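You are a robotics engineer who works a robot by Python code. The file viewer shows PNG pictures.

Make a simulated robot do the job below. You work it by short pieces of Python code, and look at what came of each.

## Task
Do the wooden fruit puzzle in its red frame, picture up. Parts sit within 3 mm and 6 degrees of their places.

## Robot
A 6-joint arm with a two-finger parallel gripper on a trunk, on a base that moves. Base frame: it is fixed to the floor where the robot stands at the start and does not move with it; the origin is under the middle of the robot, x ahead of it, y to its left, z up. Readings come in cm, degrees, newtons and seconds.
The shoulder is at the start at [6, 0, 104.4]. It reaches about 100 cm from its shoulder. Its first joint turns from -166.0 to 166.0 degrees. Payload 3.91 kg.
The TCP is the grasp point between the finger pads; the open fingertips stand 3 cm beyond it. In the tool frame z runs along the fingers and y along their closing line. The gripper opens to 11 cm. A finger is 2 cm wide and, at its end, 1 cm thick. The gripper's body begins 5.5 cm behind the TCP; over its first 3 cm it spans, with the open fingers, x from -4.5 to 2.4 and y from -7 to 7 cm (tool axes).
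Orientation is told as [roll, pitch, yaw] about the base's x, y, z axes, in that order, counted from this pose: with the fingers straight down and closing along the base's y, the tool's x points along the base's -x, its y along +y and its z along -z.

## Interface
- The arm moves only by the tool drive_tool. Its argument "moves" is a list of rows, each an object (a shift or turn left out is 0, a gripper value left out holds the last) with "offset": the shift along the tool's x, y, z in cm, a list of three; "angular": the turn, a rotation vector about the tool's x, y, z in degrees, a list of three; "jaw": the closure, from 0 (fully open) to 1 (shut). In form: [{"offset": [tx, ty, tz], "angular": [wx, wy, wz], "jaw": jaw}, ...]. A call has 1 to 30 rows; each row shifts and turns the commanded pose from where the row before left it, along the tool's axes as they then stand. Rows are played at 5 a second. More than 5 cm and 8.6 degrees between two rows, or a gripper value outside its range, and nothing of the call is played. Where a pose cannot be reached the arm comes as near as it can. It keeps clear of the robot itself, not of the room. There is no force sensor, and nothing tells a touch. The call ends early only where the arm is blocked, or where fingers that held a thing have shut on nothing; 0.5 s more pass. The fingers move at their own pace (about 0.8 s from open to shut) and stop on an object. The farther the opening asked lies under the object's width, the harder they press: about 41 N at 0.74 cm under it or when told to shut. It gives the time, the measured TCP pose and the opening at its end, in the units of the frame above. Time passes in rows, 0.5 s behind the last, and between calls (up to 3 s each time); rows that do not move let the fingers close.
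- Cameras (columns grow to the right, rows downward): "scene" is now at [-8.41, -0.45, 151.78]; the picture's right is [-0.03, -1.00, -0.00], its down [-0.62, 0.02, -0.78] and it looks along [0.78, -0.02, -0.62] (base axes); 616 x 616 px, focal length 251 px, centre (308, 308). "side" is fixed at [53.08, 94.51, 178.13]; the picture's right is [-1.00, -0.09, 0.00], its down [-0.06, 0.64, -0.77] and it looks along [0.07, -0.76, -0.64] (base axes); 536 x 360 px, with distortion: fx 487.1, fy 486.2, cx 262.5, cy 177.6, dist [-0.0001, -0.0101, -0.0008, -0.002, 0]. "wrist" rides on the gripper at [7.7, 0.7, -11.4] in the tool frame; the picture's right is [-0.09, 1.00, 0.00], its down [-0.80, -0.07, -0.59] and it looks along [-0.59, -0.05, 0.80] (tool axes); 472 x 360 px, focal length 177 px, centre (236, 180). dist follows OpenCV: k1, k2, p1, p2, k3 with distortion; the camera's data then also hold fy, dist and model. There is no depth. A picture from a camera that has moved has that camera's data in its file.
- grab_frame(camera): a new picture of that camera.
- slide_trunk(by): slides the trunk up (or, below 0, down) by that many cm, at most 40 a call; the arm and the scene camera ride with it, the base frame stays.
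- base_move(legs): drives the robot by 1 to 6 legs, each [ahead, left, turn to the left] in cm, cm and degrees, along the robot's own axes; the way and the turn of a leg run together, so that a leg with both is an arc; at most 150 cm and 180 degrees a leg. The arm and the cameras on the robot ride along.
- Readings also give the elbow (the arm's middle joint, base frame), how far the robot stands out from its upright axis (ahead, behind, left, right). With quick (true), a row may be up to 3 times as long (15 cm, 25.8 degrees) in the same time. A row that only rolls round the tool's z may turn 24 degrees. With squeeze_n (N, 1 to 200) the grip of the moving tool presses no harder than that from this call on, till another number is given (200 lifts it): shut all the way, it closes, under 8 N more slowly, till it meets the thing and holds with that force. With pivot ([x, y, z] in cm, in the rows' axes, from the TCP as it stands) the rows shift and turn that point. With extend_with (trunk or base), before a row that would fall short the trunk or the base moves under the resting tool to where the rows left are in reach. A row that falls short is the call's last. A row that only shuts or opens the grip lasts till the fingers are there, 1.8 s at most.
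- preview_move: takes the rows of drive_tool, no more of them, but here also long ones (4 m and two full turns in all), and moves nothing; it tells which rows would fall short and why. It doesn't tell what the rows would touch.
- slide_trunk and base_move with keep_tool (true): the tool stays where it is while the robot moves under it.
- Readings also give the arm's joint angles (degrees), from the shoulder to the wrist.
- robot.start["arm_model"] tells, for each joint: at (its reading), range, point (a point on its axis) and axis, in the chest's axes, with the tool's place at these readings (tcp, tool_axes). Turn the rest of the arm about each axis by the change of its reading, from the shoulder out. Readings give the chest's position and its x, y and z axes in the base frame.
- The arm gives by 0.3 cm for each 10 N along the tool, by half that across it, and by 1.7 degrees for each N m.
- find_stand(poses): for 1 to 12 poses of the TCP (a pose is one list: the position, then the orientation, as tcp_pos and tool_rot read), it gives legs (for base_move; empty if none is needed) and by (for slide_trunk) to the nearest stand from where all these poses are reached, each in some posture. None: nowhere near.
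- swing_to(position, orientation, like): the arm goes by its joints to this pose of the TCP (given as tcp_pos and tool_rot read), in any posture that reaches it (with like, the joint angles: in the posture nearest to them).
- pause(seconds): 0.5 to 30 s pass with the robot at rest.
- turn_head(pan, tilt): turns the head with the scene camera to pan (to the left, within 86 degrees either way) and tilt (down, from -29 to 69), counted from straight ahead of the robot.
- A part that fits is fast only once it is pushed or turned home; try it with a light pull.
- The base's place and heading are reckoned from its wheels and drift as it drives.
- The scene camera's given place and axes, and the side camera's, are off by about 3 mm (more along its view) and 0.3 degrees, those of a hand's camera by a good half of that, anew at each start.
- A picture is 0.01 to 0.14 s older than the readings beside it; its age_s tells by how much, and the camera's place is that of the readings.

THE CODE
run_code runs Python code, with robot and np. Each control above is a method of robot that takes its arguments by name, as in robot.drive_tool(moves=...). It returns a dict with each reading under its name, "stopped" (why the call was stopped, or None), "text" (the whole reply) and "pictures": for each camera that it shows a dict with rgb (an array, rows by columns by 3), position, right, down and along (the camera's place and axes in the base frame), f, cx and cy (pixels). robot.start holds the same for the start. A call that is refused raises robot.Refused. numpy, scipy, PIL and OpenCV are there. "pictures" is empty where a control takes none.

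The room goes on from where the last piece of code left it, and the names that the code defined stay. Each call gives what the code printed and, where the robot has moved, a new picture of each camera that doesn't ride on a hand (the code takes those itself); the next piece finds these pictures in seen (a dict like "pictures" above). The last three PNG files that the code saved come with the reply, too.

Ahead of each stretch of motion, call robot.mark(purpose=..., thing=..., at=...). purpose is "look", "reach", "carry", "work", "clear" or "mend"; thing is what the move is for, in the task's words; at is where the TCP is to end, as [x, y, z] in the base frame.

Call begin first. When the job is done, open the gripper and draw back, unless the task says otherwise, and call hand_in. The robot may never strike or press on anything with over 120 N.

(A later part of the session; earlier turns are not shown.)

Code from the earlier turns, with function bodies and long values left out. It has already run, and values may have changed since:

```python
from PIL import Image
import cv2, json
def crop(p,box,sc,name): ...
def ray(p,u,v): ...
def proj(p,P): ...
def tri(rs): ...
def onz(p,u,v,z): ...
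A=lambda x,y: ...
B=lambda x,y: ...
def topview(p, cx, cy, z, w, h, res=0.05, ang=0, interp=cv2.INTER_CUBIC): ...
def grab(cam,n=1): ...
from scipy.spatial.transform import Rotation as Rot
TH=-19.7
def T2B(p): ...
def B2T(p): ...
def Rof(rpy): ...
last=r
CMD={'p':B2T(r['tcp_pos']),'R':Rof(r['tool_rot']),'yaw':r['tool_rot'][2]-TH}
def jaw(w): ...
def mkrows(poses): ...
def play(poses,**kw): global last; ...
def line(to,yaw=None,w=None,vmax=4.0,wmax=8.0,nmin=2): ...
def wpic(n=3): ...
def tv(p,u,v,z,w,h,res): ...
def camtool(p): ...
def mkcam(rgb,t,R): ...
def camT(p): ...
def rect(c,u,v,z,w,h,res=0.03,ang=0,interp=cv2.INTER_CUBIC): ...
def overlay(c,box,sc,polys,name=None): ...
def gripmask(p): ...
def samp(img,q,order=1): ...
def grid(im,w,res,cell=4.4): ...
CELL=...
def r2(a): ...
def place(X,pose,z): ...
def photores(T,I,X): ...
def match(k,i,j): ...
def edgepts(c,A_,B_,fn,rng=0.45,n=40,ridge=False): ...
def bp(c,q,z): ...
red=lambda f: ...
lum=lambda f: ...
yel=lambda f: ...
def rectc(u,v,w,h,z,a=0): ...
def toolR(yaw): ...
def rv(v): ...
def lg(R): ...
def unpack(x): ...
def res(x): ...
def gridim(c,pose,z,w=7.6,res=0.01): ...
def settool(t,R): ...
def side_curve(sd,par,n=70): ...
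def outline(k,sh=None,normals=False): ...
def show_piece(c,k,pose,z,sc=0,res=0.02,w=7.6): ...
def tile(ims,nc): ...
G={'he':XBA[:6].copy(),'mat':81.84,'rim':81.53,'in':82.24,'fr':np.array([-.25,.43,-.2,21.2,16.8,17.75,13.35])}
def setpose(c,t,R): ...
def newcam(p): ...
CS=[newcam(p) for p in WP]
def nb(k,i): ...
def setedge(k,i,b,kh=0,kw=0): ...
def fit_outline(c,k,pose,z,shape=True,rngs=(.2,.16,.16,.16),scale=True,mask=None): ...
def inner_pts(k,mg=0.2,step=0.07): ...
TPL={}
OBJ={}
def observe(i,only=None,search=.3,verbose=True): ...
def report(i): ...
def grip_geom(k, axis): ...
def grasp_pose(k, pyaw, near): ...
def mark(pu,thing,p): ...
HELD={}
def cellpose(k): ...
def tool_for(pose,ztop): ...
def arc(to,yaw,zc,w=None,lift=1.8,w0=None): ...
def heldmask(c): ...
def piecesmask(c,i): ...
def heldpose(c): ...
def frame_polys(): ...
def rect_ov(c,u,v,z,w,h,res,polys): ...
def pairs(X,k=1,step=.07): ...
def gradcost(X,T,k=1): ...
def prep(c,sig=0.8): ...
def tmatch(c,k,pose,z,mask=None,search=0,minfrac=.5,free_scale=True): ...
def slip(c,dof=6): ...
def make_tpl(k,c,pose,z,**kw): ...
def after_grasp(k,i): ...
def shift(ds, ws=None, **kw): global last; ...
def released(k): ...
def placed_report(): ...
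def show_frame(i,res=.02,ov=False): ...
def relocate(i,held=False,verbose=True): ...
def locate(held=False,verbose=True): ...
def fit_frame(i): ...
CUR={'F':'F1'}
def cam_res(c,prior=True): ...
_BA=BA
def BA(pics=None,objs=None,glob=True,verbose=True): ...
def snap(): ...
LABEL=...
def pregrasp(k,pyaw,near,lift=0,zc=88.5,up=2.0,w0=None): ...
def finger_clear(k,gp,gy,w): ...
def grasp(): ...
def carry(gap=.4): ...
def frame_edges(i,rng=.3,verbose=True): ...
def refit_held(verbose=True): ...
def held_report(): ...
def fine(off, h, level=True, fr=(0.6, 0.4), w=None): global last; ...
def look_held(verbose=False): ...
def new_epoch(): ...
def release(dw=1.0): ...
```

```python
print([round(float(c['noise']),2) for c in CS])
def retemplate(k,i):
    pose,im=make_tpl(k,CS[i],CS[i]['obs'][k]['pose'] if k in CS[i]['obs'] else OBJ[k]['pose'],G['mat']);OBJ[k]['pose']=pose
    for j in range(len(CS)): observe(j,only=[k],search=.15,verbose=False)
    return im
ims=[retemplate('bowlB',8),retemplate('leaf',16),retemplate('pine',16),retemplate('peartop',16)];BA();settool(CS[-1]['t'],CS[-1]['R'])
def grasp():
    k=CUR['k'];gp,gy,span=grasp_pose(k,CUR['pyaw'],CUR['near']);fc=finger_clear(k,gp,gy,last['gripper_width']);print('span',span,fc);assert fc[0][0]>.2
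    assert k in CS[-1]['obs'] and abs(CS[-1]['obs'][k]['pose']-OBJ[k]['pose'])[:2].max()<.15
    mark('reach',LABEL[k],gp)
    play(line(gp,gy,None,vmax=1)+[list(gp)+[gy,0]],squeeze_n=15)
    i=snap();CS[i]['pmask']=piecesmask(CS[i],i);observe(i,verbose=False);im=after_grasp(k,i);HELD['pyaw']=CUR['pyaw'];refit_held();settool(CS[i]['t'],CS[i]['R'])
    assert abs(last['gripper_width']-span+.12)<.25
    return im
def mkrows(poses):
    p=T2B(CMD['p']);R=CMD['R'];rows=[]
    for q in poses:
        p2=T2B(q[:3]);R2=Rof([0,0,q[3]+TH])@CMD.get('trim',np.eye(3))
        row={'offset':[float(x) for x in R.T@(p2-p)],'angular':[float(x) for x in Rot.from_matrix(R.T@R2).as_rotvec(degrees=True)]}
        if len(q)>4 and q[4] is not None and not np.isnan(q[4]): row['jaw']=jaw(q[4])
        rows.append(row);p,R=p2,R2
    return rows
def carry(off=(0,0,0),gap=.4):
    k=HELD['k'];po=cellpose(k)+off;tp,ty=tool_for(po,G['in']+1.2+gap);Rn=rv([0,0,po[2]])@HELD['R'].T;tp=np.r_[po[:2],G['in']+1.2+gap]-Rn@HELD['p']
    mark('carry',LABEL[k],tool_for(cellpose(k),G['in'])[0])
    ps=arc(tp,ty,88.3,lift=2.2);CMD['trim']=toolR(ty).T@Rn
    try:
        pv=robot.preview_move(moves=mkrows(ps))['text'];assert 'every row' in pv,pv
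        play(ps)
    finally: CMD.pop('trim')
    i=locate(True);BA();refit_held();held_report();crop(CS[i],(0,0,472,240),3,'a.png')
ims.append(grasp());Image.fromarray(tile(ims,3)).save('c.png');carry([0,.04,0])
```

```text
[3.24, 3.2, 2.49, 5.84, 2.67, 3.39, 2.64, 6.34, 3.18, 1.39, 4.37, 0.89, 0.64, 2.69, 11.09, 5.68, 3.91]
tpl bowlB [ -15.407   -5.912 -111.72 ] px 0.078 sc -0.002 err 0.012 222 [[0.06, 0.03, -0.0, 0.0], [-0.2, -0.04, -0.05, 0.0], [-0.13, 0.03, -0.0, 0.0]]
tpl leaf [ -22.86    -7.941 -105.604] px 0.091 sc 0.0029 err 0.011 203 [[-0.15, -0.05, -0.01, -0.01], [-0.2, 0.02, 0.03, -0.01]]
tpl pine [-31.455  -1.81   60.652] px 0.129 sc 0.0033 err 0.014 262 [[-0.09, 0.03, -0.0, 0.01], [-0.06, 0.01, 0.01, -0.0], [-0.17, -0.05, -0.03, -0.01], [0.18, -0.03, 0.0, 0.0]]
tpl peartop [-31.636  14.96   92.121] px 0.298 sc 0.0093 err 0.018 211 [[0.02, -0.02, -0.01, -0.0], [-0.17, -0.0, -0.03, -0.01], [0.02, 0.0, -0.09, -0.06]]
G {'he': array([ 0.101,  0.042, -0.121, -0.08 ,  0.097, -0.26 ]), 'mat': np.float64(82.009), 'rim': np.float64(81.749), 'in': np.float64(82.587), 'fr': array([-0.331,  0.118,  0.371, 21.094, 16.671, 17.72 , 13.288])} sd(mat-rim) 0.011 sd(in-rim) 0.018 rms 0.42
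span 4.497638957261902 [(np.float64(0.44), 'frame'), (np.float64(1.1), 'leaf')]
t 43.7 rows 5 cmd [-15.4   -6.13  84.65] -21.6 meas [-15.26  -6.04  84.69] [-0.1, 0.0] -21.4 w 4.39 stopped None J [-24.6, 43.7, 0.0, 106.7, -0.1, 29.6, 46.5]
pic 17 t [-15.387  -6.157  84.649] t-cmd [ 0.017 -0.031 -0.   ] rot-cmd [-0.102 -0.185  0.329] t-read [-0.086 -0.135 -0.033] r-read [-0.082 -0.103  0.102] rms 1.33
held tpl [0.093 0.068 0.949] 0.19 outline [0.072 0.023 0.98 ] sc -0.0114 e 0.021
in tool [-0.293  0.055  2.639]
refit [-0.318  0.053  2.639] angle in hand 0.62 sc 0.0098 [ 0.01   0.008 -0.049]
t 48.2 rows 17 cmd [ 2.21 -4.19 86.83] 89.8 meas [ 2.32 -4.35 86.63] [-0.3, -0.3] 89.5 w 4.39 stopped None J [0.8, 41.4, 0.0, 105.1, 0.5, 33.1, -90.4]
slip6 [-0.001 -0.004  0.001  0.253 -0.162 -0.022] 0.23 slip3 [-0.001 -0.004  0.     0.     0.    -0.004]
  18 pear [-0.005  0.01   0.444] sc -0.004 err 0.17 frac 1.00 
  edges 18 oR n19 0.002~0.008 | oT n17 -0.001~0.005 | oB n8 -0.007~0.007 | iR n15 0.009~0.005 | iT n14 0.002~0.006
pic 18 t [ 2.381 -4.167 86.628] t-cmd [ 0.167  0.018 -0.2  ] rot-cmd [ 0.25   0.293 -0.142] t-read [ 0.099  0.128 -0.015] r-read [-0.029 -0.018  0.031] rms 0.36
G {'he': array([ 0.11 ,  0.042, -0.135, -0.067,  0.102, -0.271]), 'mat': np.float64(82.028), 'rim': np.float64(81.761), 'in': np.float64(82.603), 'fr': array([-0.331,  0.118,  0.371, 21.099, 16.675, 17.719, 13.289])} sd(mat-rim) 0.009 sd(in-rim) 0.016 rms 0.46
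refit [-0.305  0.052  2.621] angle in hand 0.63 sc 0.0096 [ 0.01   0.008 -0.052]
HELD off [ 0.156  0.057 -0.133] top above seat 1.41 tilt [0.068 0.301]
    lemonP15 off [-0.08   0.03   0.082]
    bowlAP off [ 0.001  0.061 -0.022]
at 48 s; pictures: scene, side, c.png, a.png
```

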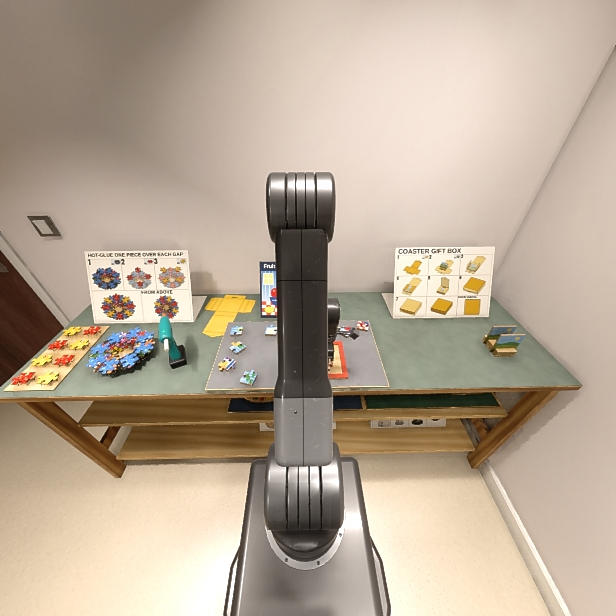

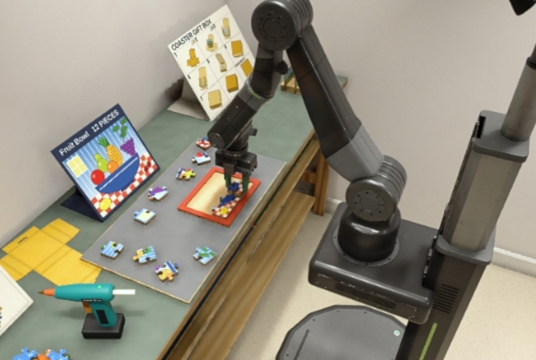

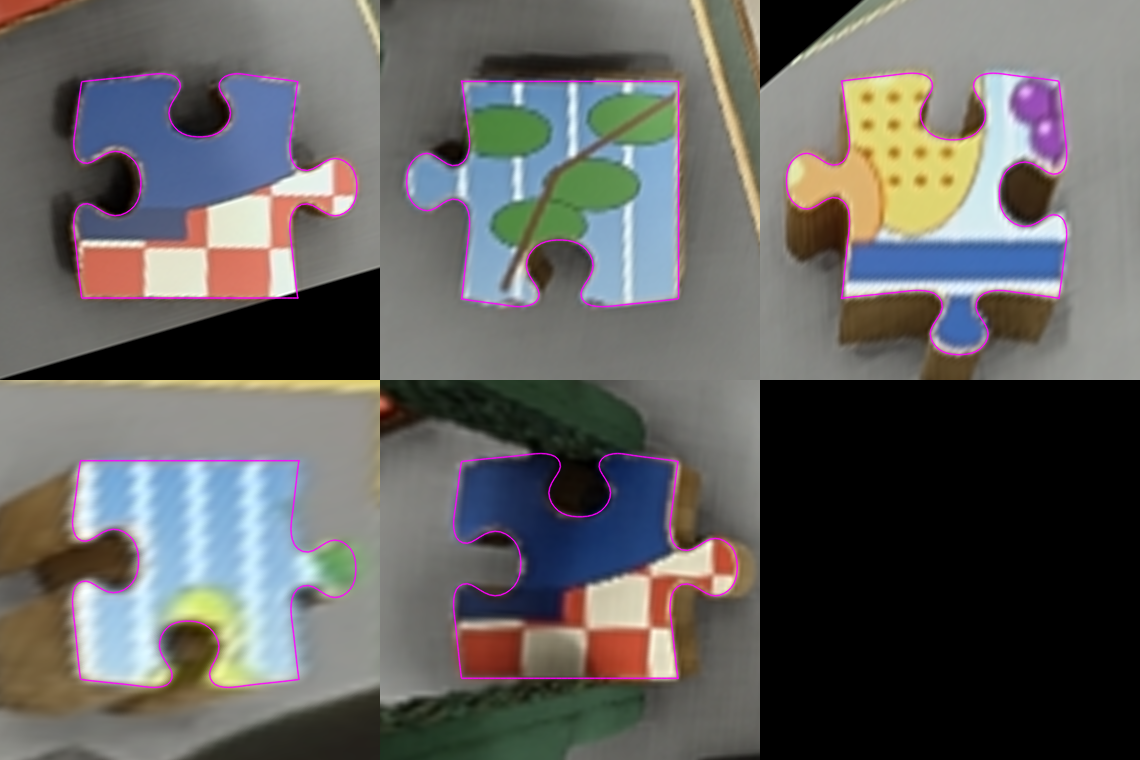

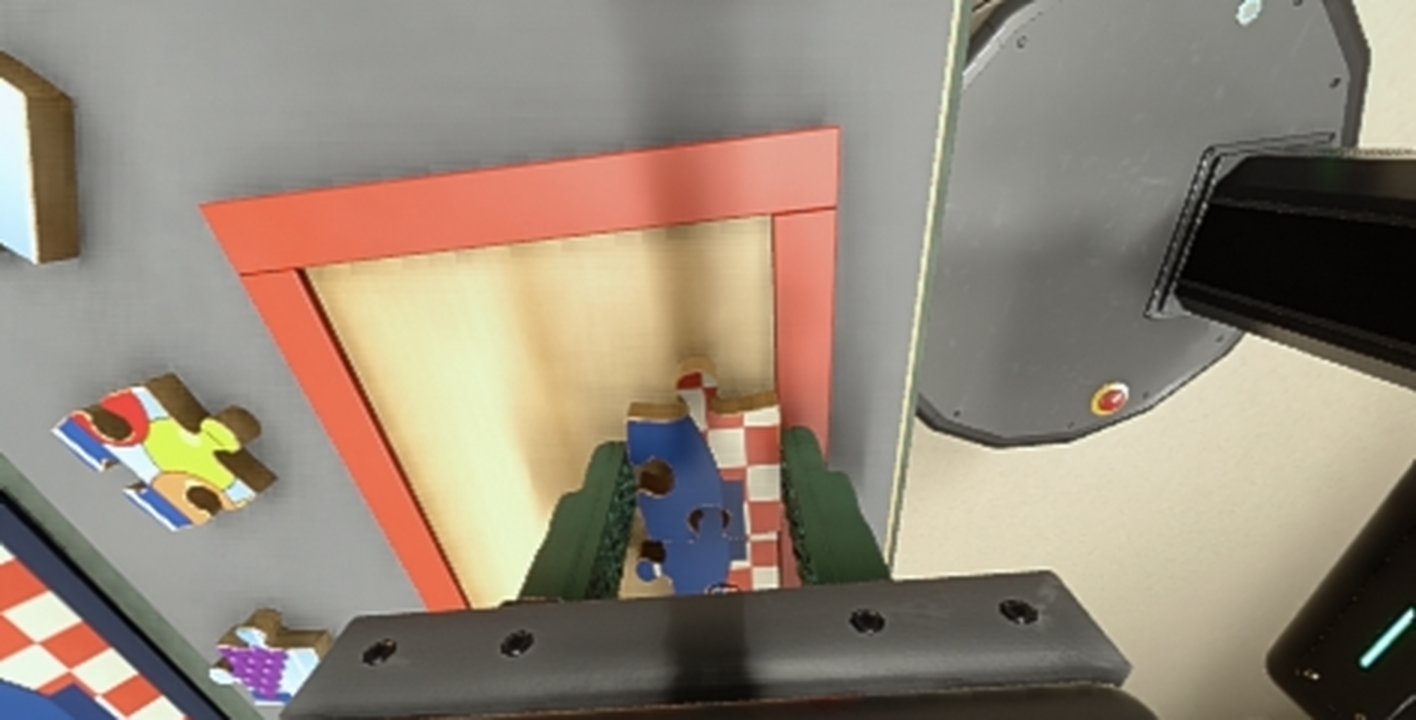

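```python
from scipy.signal import find_peaks
def timg(k):
    t=TPL[k];ij=np.round((t['X']+3.5)/.07).astype(int);M=np.full((100,100,3),np.nan);M[ij[:,1],ij[:,0]]=t['fl'];return M
gx=np.arange(-3.5,3.5,.07)[:100]
def tprof(k,axis,lo,hi,ch=1,ridge=False):
    M=timg(k)[...,ch];M=M if axis==0 else M.T;sel=(gx>lo)&(gx<hi)
    import warnings
    with warnings.catch_warnings():
        warnings.simplefilter('ignore')
        g=np.nanmean(M[sel]-(np.roll(M[sel],4,1)+np.roll(M[sel],-4,1))/2,0) if ridge else abs(np.nanmean(np.gradient(M[sel],axis=1),0))
    g=np.nan_to_num(g);out=[];r_,c_=CELL[k];o=(c_+.5)*4.4 if axis==0 else (2.5-r_)*4.4
    for i in find_peaks(g,height=g.max()*.45)[0]:
        w=np.clip(g[i-3:i+4]-.4*g[i],0,None);out.append(o+w@gx[i-3:i+4]/w.sum())
    return np.array(out)
for k in('lemon','bowlA','bowlB'):
    xs=tprof(k,0,-1.8,-1.3);print(k,'x',(xs+.6)%(17.6/14)-.6)
print('y',tprof('lemon',1,-1.8,-1.3,2),tprof('lemon',1,1.0,1.4,2),tprof('bowlA',1,-.6,-.4),tprof('bowlB',1,.6,1.3))
for k,lo,hi in(('window',1.75,2),('peartop',1.2,2),('pinetop',1.2,2),('leaf',-2,2),('apple',1,2),('grape',0,2)):
    print(k,(tprof(k,0,lo,hi,0,True)+.55)%1.1-.55)
for j,c in enumerate(CS):
    for n,m in c['obs'].items():
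        e=(proj(c,place(m['X'],OBJ[n]['pose'],G[OBJ[n]['lvl']]))-m['q']).mean(0)
        if abs(e).max()>.17: print(j,n,e)
```

```text
lemon x [-0.01   0.004  0.05 ]
bowlA x [0.023 0.06  0.021]
bowlB x [0.031 0.032 0.036]
y [1.051 2.117 3.172] [1.012 2.204 3.164] [1.049] [1.041 2.025]
window [0.068 0.072 0.092]
peartop [0.133 0.13  0.138]
pinetop [0.122 0.119]
leaf [0.049 0.06  0.068]
apple [0.136 0.11  0.241]
grape [0.014]
0 peartop [-0.197 -0.019]
1 bowlB [-0.067 -0.208]
6 pear [0.241 0.126]
17 peartop [ 0.624 -0.222]
at 48 s; pictures: none, as the robot has not moved
```

```python
fine([0,.05,0],1.2+.13,level=False);look_held()
```

```text
t 49.0 moved [-0.156 -0.006 -0.077] w 4.39 stopped None J [0.6, 41.5, 0.0, 105.2, 0.5, 33.0, -90.2]
slip6 [-0.001 -0.004  0.     0.245 -0.16  -0.021] 0.23 slip3 [-0.001 -0.004 -0.     0.     0.    -0.003]
pic 19 t [ 2.229 -4.177 86.587] t-cmd [0.013 0.002 0.035] rot-cmd [ 0.205  0.292 -0.165] t-read [ 0.058  0.062 -0.015] r-read [-0.034 -0.021  0.068] rms 0.38
HELD off [ 0.013  0.05  -0.164] top above seat 1.36 tilt [0.02  0.293]
    lemonP15 off [-0.08   0.03   0.082]
    bowlAP off [ 0.001  0.061 -0.022]
at 49 s; pictures: scene, side, a.png
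```

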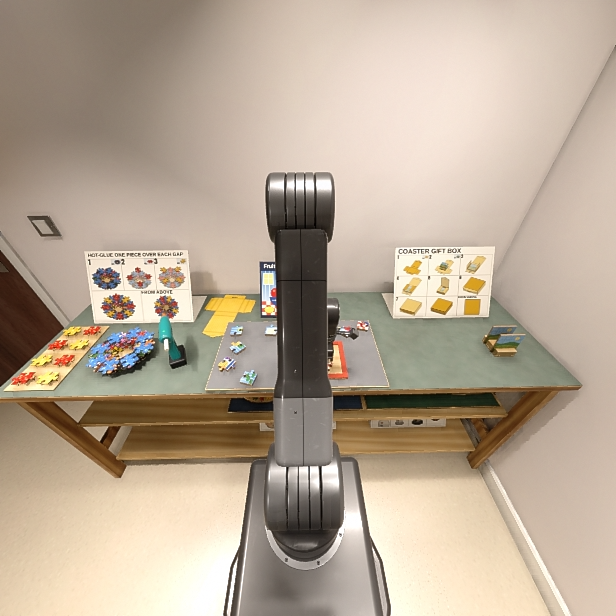

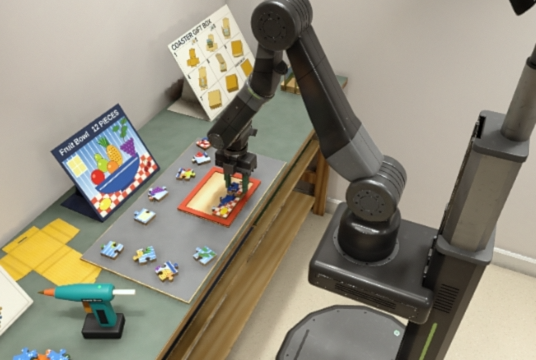

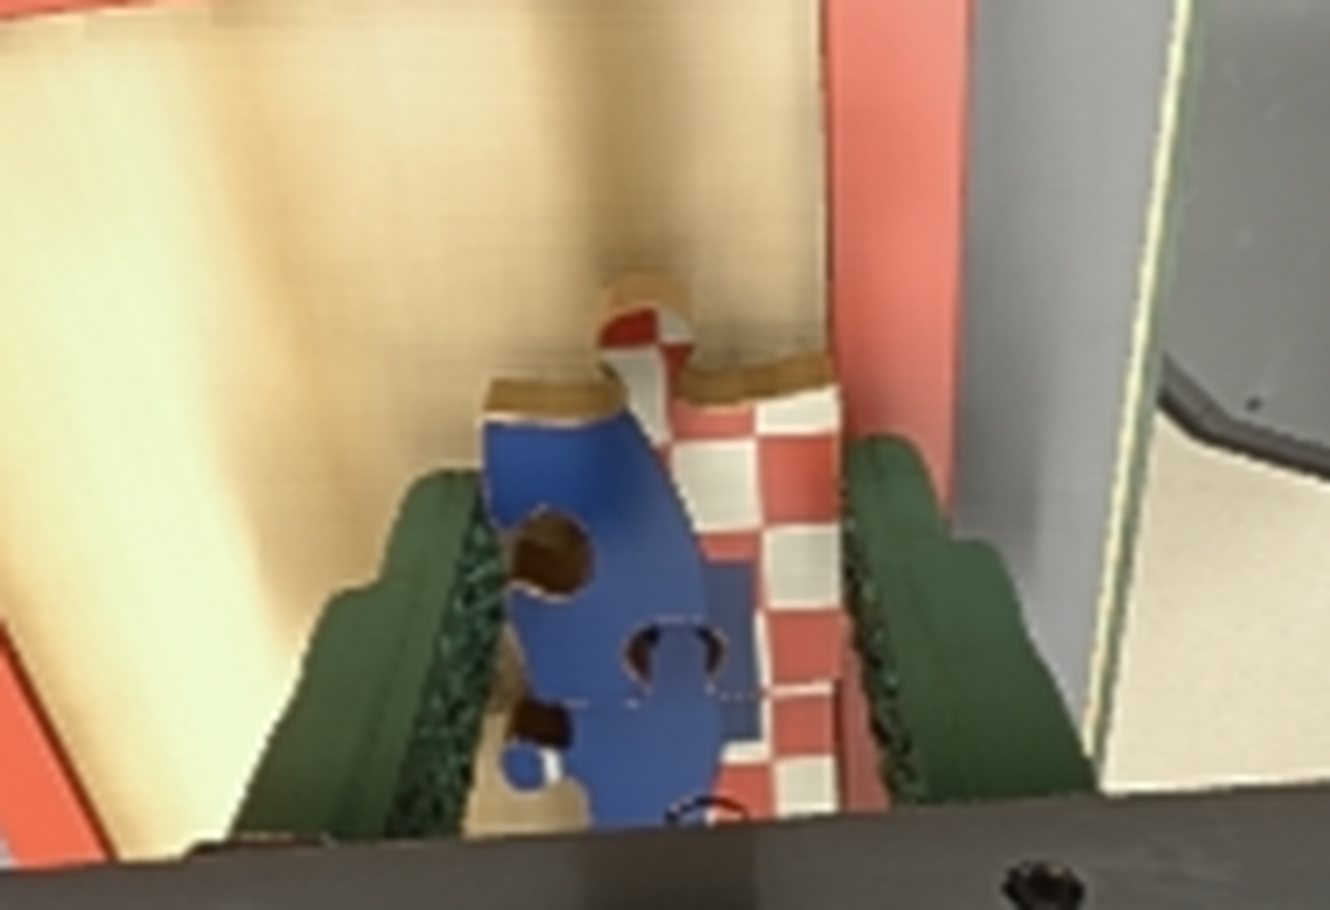

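```python
def state():
    c=CS[-1];p,a,rr=heldpose(c);return np.r_[p[:2],a]-cellpose(HELD['k']),p[2]-G['in'],slip(c,3)[0],slip(c)[0]
def insert(off,hf=.12,off2=None):
    fine(off,.88,level=False,fr=([1,1,.15],[0,0,.45],[0,0,.4]));look_held()
    o,h,s3,s6=state()
    if h>1.05 or abs(s3[:2]).max()>.025 or abs(s6[3:5]).max()>1.5: print('NOT IN');return False
    fine(off if off2 is None else off2,hf,level=False,fr=([.5,.5,.6],[.5,.5,.4]));look_held()
    o,h,s3,s6=state()
    if h>hf+.15 or abs(s3[:2]).max()>.03 or abs(s6[3:5]).max()>1.8: print('NOT DOWN');return False
    return True
if insert([0,.05,0],off2=[-.01,.03,0]): print(release())
S3=grab('side',3);C3=grab('scene',3)
Image.fromarray(np.hstack([tv(q,17,15,82,16,12,.025) for q in(S3,C3)])).save('c.png')
```

```text
t 50.1 moved [-0.013  0.    -0.485] w 4.39 stopped None J [0.6, 42.2, 0.0, 105.0, 0.5, 32.5, -90.7]
slip6 [-0.002 -0.004 -0.001  0.257 -0.146 -0.036] 0.23 slip3 [-0.    -0.004  0.     0.     0.    -0.018]
pic 20 t [ 2.181 -4.086 86.129] t-cmd [-0.034  0.09   0.027] rot-cmd [0.16  0.261 0.332] t-read [0.115 0.103 0.044] r-read [-0.036 -0.027  0.104] rms 0.36
HELD off [-0.033  0.136  0.332] top above seat 0.91 tilt [-0.024  0.262]
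    lemonP15 off [-0.08   0.03   0.082]
    bowlAP off [ 0.001  0.061 -0.022]
t 50.9 moved [ 0.023 -0.108 -0.787] w 4.39 stopped None J [0.7, 43.1, 0.0, 105.5, 0.5, 30.8, -90.4]
slip6 [ 0.    -0.004  0.002  0.194 -0.188 -0.015] 0.23 slip3 [-0.001 -0.004  0.     0.     0.     0.001]
pic 21 t [ 2.3   -4.217 85.309] t-cmd [ 0.096 -0.023 -0.033] rot-cmd [ 0.469  0.296 -0.169] t-read [0.03  0.045 0.051] r-read [ 0.043 -0.01   0.023] rms 0.36
HELD off [ 0.084  0.022 -0.168] top above seat 0.09 tilt [0.285 0.297]
    lemonP15 off [-0.08   0.03   0.082]
    bowlAP off [ 0.001  0.061 -0.022]
t 51.6 cmd [ 2.3  -4.22 85.31] meas [ 2.24 -4.3  85.3 ] [-0.4, -0.2] 89.7 w 5.43 stopped None J [0.7, 43.1, 0.0, 105.4, 0.5, 31.1, -90.5]
  22 pear [0.005 0.004 0.189] sc -0.005 err 0.18 frac 1.00 
  22 grape [-0.004 -0.002  0.491] sc -0.017 err 0.22 frac 0.58 
  22 bowlBP [ 0.001 -0.001 -0.002] sc -0.002 err 0.16 frac 1.00 
  edges 22 oR n19 -0.001~0.009 | oT n15 0.002~0.003 | oB n7 -0.008~0.012 | iR n15 0.006~0.004 | iT n13 0.005~0.003
pic 22 t [ 2.3   -4.241 85.329] t-cmd [ 0.    -0.024  0.02 ] rot-cmd [0.321 0.235 0.116] t-read [0.048 0.051 0.002] r-read [-0.031  0.02   0.024] rms 0.34
    lemonP22 off [-0.08   0.03   0.082]
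    bowlAP22 off [ 0.001  0.061 -0.022]
    bowlBP off [ 0.159 -0.008 -0.709]
True
at 52 s; pictures: scene, side, a.png, b.png, c.png
```

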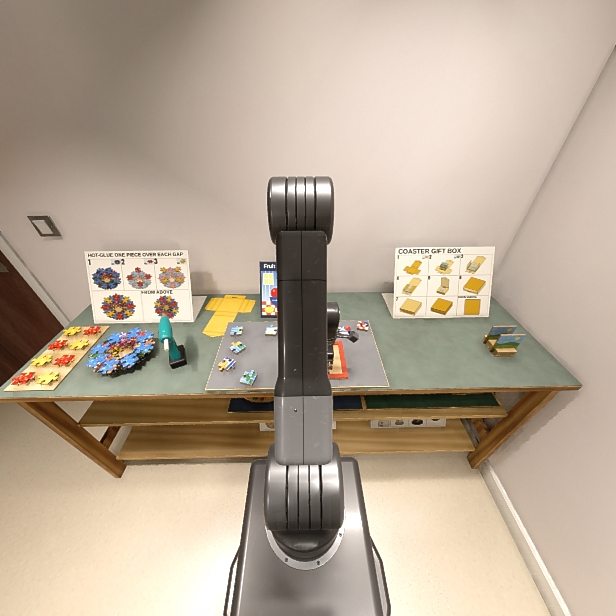

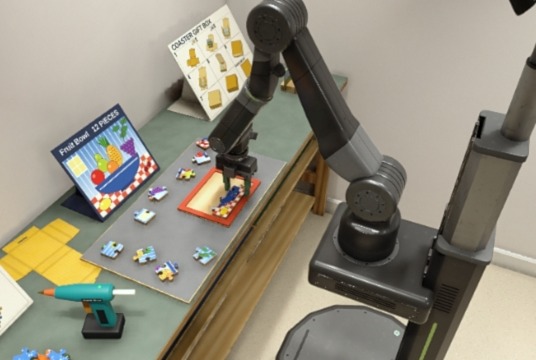

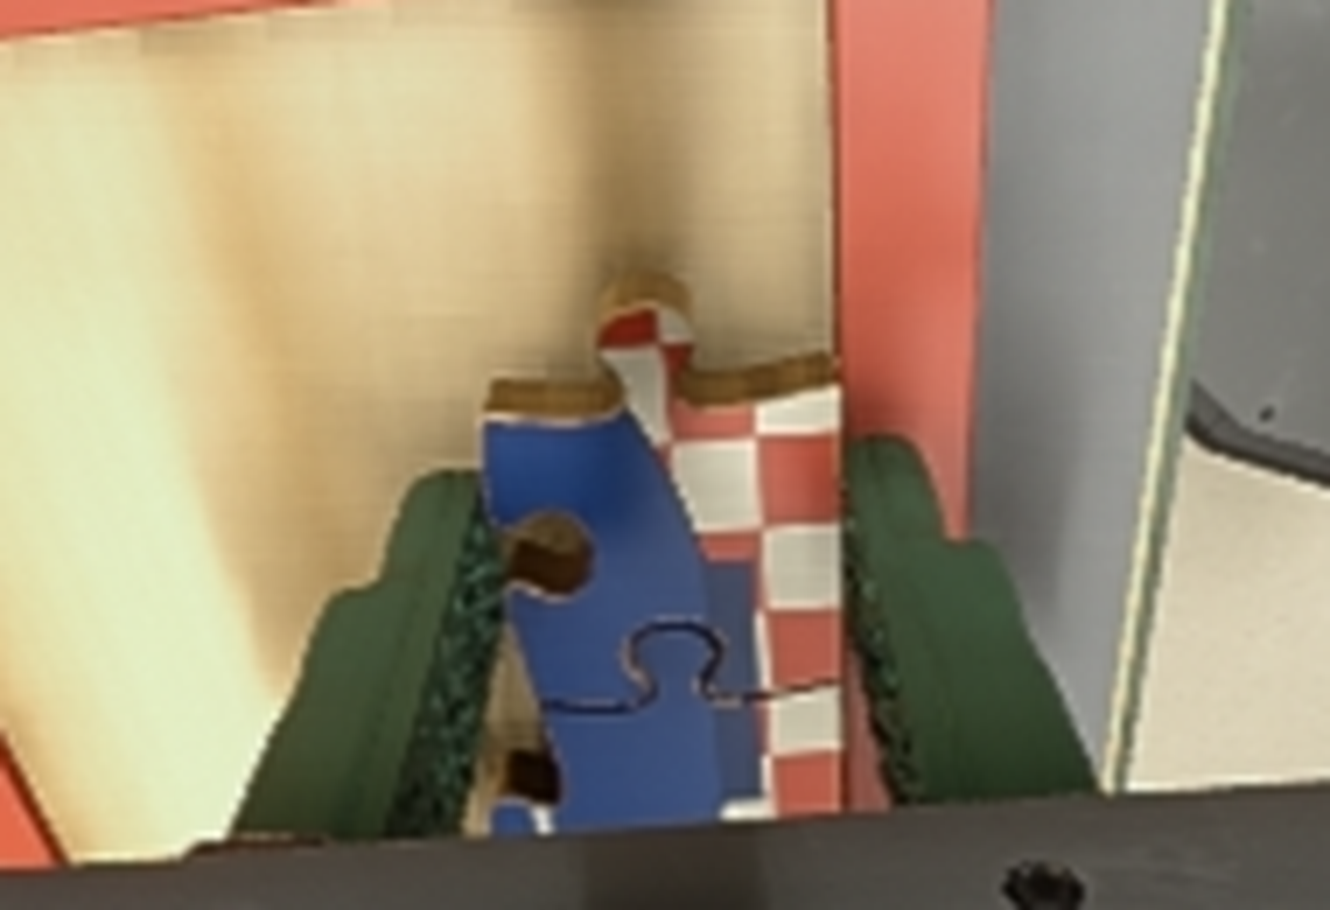

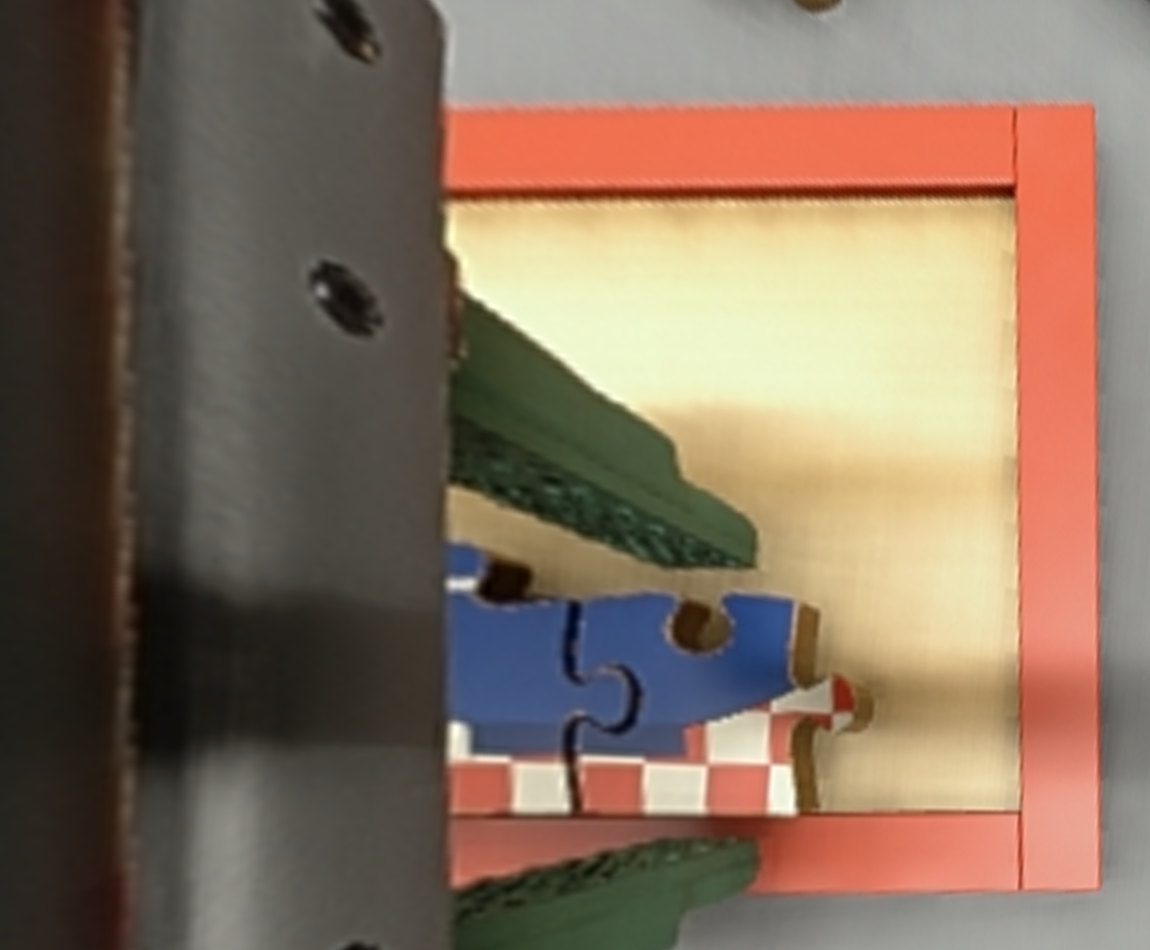

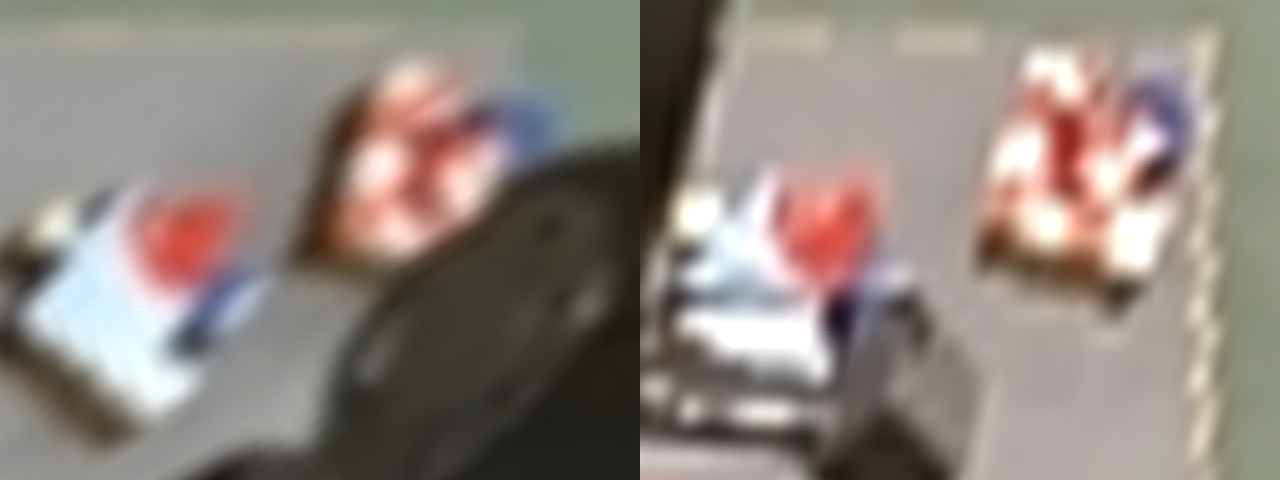

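```python
OBJ['cherry']={'k':'cherry','pose':np.array([19.7,16.8,-106.]),'lvl':'mat','from':998,'to':999}
i=pregrasp('cherry',90,-15,lift=2.2)
Image.fromarray(gridim(CS[i],OBJ['cherry']['pose'],G['mat'])).save('b.png')
```

```text
t 55.4 rows 16 cmd [19.82 16.91 86.67] -16.0 meas [19.59 16.88 86.64] [0.0, -0.1] -15.9 w 5.89 stopped None J [16.1, 63.0, 0.0, 54.6, 0.0, 62.1, 0.2]
  23 pear [ 0.    -0.001 -0.112] sc 0.001 err 0.20 frac 0.94 
  23 apple [ 0.033 -0.015  3.001] sc 0.005 err 0.39 frac 1.00 BAD
  edges 23 
pic 23 t [19.547 17.038 86.68 ] t-cmd [-0.27   0.126  0.013] rot-cmd [ 0.15  -0.01   0.039] t-read [-0.096  0.177  0.086] r-read [ 0.011  0.015 -0.014] rms 0.19
    lemonP22 off [-0.08   0.03   0.082]
    bowlAP22 off [ 0.001  0.061 -0.022]
    bowlBP off [ 0.159 -0.008 -0.709]
at 55 s; pictures: scene, side, a.png, b.png
```

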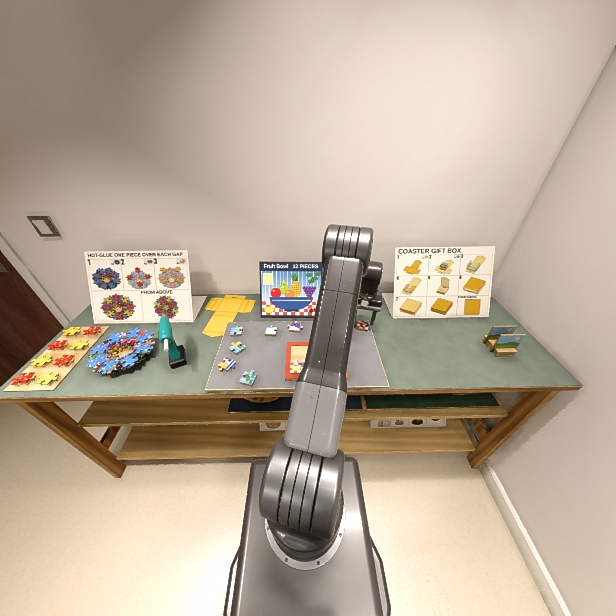

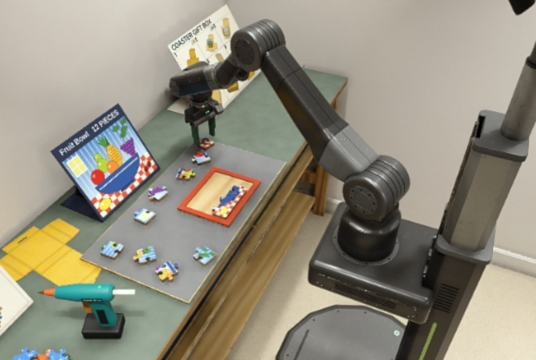

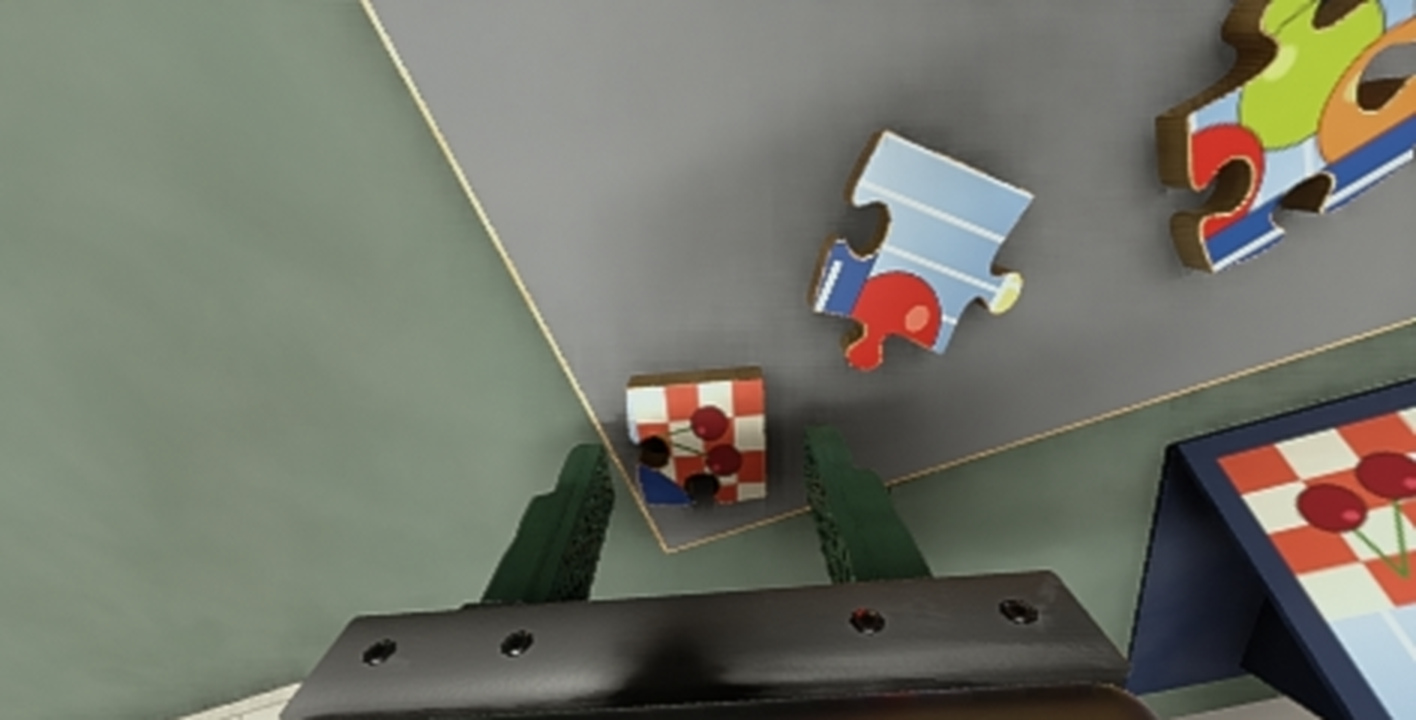

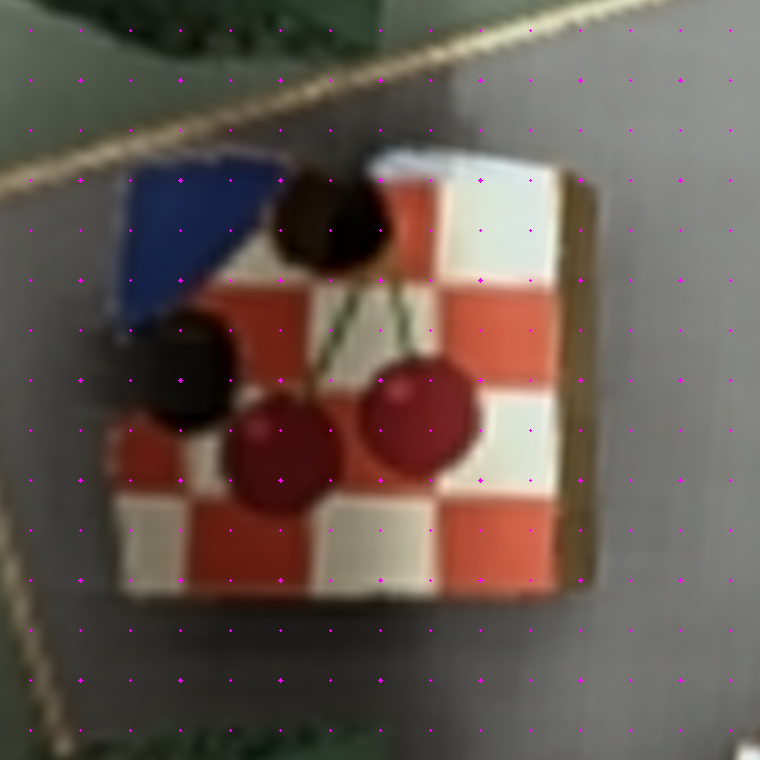

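```python
TSRC={}
def build_tpl(k,c,pose,z):
    d=np.r_[pose[:2],z]-c['position'];px=(d@c['along'])/177*np.linalg.norm(d)/abs(d[2])
    X=inner_pts(k,float(np.clip(2.2*px,.22,.36)));q=proj(c,place(X,pose,z));ok=samp(cv2.erode(c.get('wmask',c['mask']),np.ones((3,3))),q)>.99
    TPL[k]={'X':X[ok],'fl':samp(c['fl'],q[ok]),'fl2':samp(c['fl2'],q[ok]),'s':0.,'px':px}
def print_offset(k):
    if CELL[k][0]==2:
        xs=(tprof(k,0,-1.9,-1.45)+.6)%(17.6/14)-.6;ys=tprof(k,1,1.5,1.9,2);print('print',xs,ys);return np.array([np.median(xs)-.03,ys[0]-1.047])
    b={'window':(1.75,2),'peartop':(1.,2),'pinetop':(.5,2),'leaf':(-2,2),'apple':(.8,2),'grape':(-1,1)}.get(k)
    if b is None: return np.zeros(2)
    xs=(tprof(k,0,*b,0,True)+.55)%1.1-.55;print('print',xs);return np.array([np.median(xs)-.07,0])
def retemplate(k,i,pose=None,useprint=True):
    pose,im=make_tpl(k,CS[i],pose if pose is not None else CS[i]['obs'][k]['pose'] if k in CS[i]['obs'] else OBJ[k]['pose'],G['mat'])
    if useprint:
        d=print_offset(k);print('recentre',k,d)
        if abs(d).max()<.09: pose=pose+np.r_[r2(pose[2])@d,0];build_tpl(k,CS[i],pose,G['mat']);im=show_piece(CS[i],k,pose,G['mat'])
    OBJ[k]['pose']=pose
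    for j in range(len(CS)): observe(j,only=[k],search=.15,verbose=False)
    return im
OBJ['cherry']['from']=23;po=OBJ['cherry']['pose'];po=po+np.r_[r2(po[2])@[-.4,0],0]
ims=[retemplate('cherry',23,po),retemplate('apple',23,OBJ['apple']['pose']+[0,0,1.5])]
BA();report(23);settool(CS[-1]['t'],CS[-1]['R']);print(CS[0]['obs'].keys())
Image.fromarray(tile(ims,2)).resize((1520,760),Image.BICUBIC).save('c.png')
```

```text
tpl cherry [  19.786   17.143 -106.297] px 0.112 sc -0.013 err 0.016 200 [[0.13, -0.02, -0.01, -0.0], [-0.08, -0.04, 0.01, -0.0]]
print [ 0.006 -0.004 -0.012] [1.057 2.129 3.154]
recentre cherry [-0.034  0.01 ]
tpl apple [12.248 13.955 51.653] px 0.087 sc -0.0094 err 0.01 234 [[-0.12, -0.05, -0.0, -0.0], [-0.08, -0.04, -0.01, -0.0], [-0.16, -0.04, 0.0, 0.0]]
print [0.074 0.068]
recentre apple [0.001 0.   ]
G {'he': array([ 0.115,  0.037, -0.141, -0.07 ,  0.101, -0.291]), 'mat': np.float64(82.024), 'rim': np.float64(81.754), 'in': np.float64(82.594), 'fr': array([-0.331,  0.118,  0.371, 21.108, 16.682, 17.72 , 13.292])} sd(mat-rim) 0.008 sd(in-rim) 0.015 rms 0.44
pic 23 t [19.548 17.052 86.672] t-cmd [-0.269  0.14   0.005] rot-cmd [ 0.151 -0.011  0.037] t-read [-0.095  0.191  0.078] r-read [ 0.011  0.013 -0.017] rms 0.11
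dict_keys(['pinetop', 'bowlB', 'leaf', 'peartop'])
at 55 s; pictures: c.png
```

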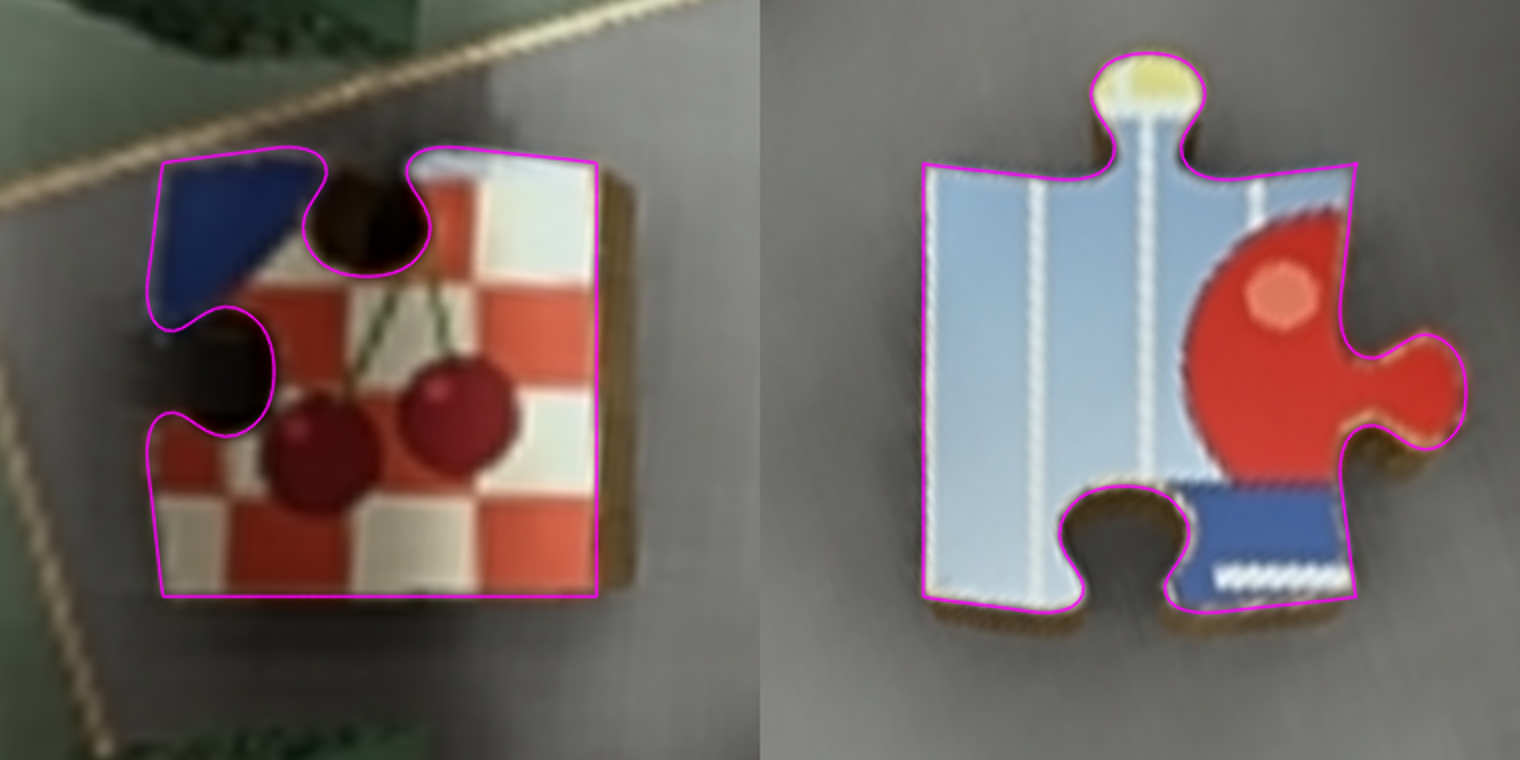

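```python
OBJ['M']={'k':None,'pose':np.array([23.2,21.8,0.]),'lvl':'rim','from':-2,'to':-1};OBJ['Mz']={'k':None,'pose':np.array([80.6,-36.5,0.]),'lvl':'rim','from':-2,'to':-1}
def mat_edges(i,verbose=False,rng=.5):
    c=CS[i];c['me']=[];m=OBJ['M']['pose'];z,ul,_=OBJ['Mz']['pose'];mask=c.get('wmask',c['mask'])*piecesmask(c,i);img=c['fl'][...,0]-c['fl'][...,2]
    for e,(a,b) in enumerate((([m[0],-10],[m[0],m[1]-.5]),([m[0]-.5,m[1]],[ul+3,m[1]]),([ul,10],[ul,-10]))):
        A_,B_=place(np.array([a,b]),[0,0,m[2]],z);L=np.linalg.norm(B_-A_);d=(B_-A_)/L;nr=np.array([d[1],-d[0],0]);ts=np.linspace(-rng,rng,41);out=[];ds=[]
        for t in np.arange(1,L-1,2.):
            P0_=A_+d*t;P=P0_+ts[:,None,None]*nr+np.linspace(-.9,.9,15)[None,:,None]*d
            if ((P-c['position'])@c['along']).min()<4 or np.linalg.norm((P0_-c['position'])[:2])>1.25*(c['position'][2]-z): continue
            q=proj(c,P)
            if samp(mask,q).min()<.99: continue
            v=samp(img,q).mean(1);v=v-np.linspace(v[:3].mean(),v[-3:].mean(),41)
            if v.max()<8: continue
            wv=np.clip(v-.4*v.max(),0,None);dd=wv@ts/wv.sum();out.append(proj(c,P0_+nr*dd));ds.append(dd)
        if len(out)>1:
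            c['me'].append((e,np.array(out)))
            if verbose: print(i,'RTL'[e],len(out),'%.3f~%.3f'%(np.mean(ds),np.std(ds)),end=' | ')
def cam_res(c,prior=True):
    o=[(c['t']-c['t0'])/.1,lg(c['R']@c['R0'].T)/.07]
    for n,m in c['obs'].items():
        ob=OBJ[n];e=proj(c,place(m['X'],ob['pose'],G[ob['lvl']]))-m['q'];mu=e.mean(0);f=1 if m['err']<.27 else 1.8;o+=[mu/.1/f,(e-mu).ravel()/.2/f]
    g=G['fr'];fp=OBJ[c.get('F',CUR['F'])]['pose']
    for io,e,q in c['ed']:
        Y=(bp(c,q,G['rim'])[:,:2]-fp[:2])@r2(fp[2]+90*e);o.append((Y[:,0]-g[3+2*io+e%2]/2)/.022)
    m=OBJ['M']['pose'];z,ul,_=OBJ['Mz']['pose']
    for e,q in c.get('me',[]):
        Y=bp(c,q,z)[:,:2]@r2(m[2]);o.append((Y[:,e%2]-(m[0],m[1],ul)[e])/.045)
    return np.concatenate(o)
def BA(pics=None,objs=None,glob=True,verbose=True):
    pp=list(range(len(CS))) if pics is None else list(pics)
    for i in pp:
        if 'me' not in CS[i] or not glob: mat_edges(i)
    if objs is None: objs=[n for n in OBJ if any(n in CS[i]['obs'] or (CS[i]['F']==n and CS[i]['ed']) for i in pp)]+(['M','Mz'] if glob else [])
    _BA(pp,objs,glob,verbose);G['fr'][:3]=OBJ[CUR['F']]['pose']
def observe(i,only=None,search=.3,verbose=True):
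    c=CS[i]
    for n,o in OBJ.items():
        if not(o['from']<=i<=o['to']) or (only and o['k'] not in only): continue
        c['obs'].pop(n,None)
        m=tmatch(c,o['k'],o['pose'],G[o['lvl']],mask=c.get('wmask'),search=search,minfrac=.42)
        if m is None: continue
        good=m['err']<.40 and abs(m['sc'])<.04 and abs(m['pose'][2]-o['pose'][2])<4
        if verbose: print(' ',i,n,m['pose']-o['pose'],'sc %.3f err %.2f frac %.2f'%(m['sc'],m['err'],m['frac']),'' if good else 'BAD')
        if good: c['obs'][n]=m
observe(0,search=.15)
BA()
for j in range(len(CS)): mat_edges(j,True)
BA();print(OBJ['M']['pose'],OBJ['Mz']['pose']);report(23);print(cam_res(CS[23]).round(1))
print(np.array([c['t']-c['t0'] for c in CS]).T)
```

```text
0 bowlA [0.033 0.008 0.382] sc -0.003 err 0.35 frac 1.00 
  0 leaf [ 0.008  0.001 -0.034] sc 0.005 err 0.30 frac 1.00 
  0 pine [ 0.023  0.024 -0.808] sc -0.001 err 0.34 frac 0.98 
  0 bowlB [0.002 0.005 0.252] sc 0.007 err 0.31 frac 1.00 
  0 pear [0.008 0.004 0.756] sc -0.022 err 0.33 frac 1.00 
  0 pinetop [0.019 0.006 0.241] sc -0.002 err 0.25 frac 1.00 
  0 peartop [-0.05  -0.002  0.104] sc 0.000 err 0.31 frac 1.00 
  0 apple [ 0.021  0.005 -0.223] sc -0.050 err 0.34 frac 0.90 BAD
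G {'he': array([ 0.108,  0.032, -0.094, -0.061,  0.09 , -0.288]), 'mat': np.float64(81.984), 'rim': np.float64(81.721), 'in': np.float64(82.553), 'fr': array([-0.331,  0.118,  0.371, 21.077, 16.654, 17.696, 13.27 ])} sd(mat-rim) 0.008 sd(in-rim) 0.014 rms 0.49
0 R 12 0.068~0.033 | 1 T 11 -0.033~0.021 | 2 T 6 -0.026~0.020 | 3 T 5 -0.032~0.020 | 4 T 5 -0.036~0.019 | 9 L 6 0.044~0.018 | 10 L 4 0.051~0.013 | 23 R 5 0.018~0.024 | 23 T 9 -0.027~0.037 | G {'he': array([ 0.107,  0.031, -0.088, -0.06 ,  0.09 , -0.289]), 'mat': np.float64(81.979), 'rim': np.float64(81.718), 'in': np.float64(82.549), 'fr': array([-0.331,  0.118,  0.371, 21.071, 16.649, 17.691, 13.266])} sd(mat-rim) 0.008 sd(in-rim) 0.014 rms 0.50
[23.2 21.8  0. ] [ 80.6 -36.5   0. ]
pic 23 t [19.532 17.016 86.67 ] t-cmd [-0.286  0.104  0.003] rot-cmd [ 0.218  0.034 -0.007] t-read [-0.111  0.155  0.076] r-read [ 0.078  0.058 -0.06 ] rms 0.56
[-1.1  1.6  0.8  1.1  0.8 -0.9 -0.4 -0.8 -0.2  0.   0.  -0.3  0.2 -0.  -0.   0.4 -0.   0.  -0.   0.   0.  -0.   0.  -0.  -0.   0.  -0.   0.  -0.  -0.  -0.   0.   0.
 -0.   0.  -0.   1.1  0.8  0.3 -0.  -0.3  0.7  0.4 -0.4 -0.6 -0.8 -1.1 -1.3 -1.6 -1.8]
[[ 0.02  -0.086  0.004  0.045 -0.053 -0.095 -0.056 -0.032 -0.122 -0.044 -0.003  0.075  0.11   0.051 -0.021  0.    -0.056 -0.059  0.082  0.049  0.107  0.021  0.039
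  -0.111]
 [-0.051 -0.057 -0.02   0.092  0.064  0.138  0.16   0.021  0.019 -0.084 -0.099  0.046  0.064  0.079  0.068  0.044 -0.037 -0.114  0.119  0.058  0.099  0.041  0.048
   0.155]
 [ 0.024  0.045  0.08   0.037  0.037 -0.01  -0.104 -0.02  -0.046 -0.04  -0.085  0.019 -0.036 -0.044  0.018 -0.007 -0.02  -0.047 -0.042 -0.042  0.018  0.026 -0.022
   0.076]]
at 55 s; pictures: none, as the robot has not moved
```

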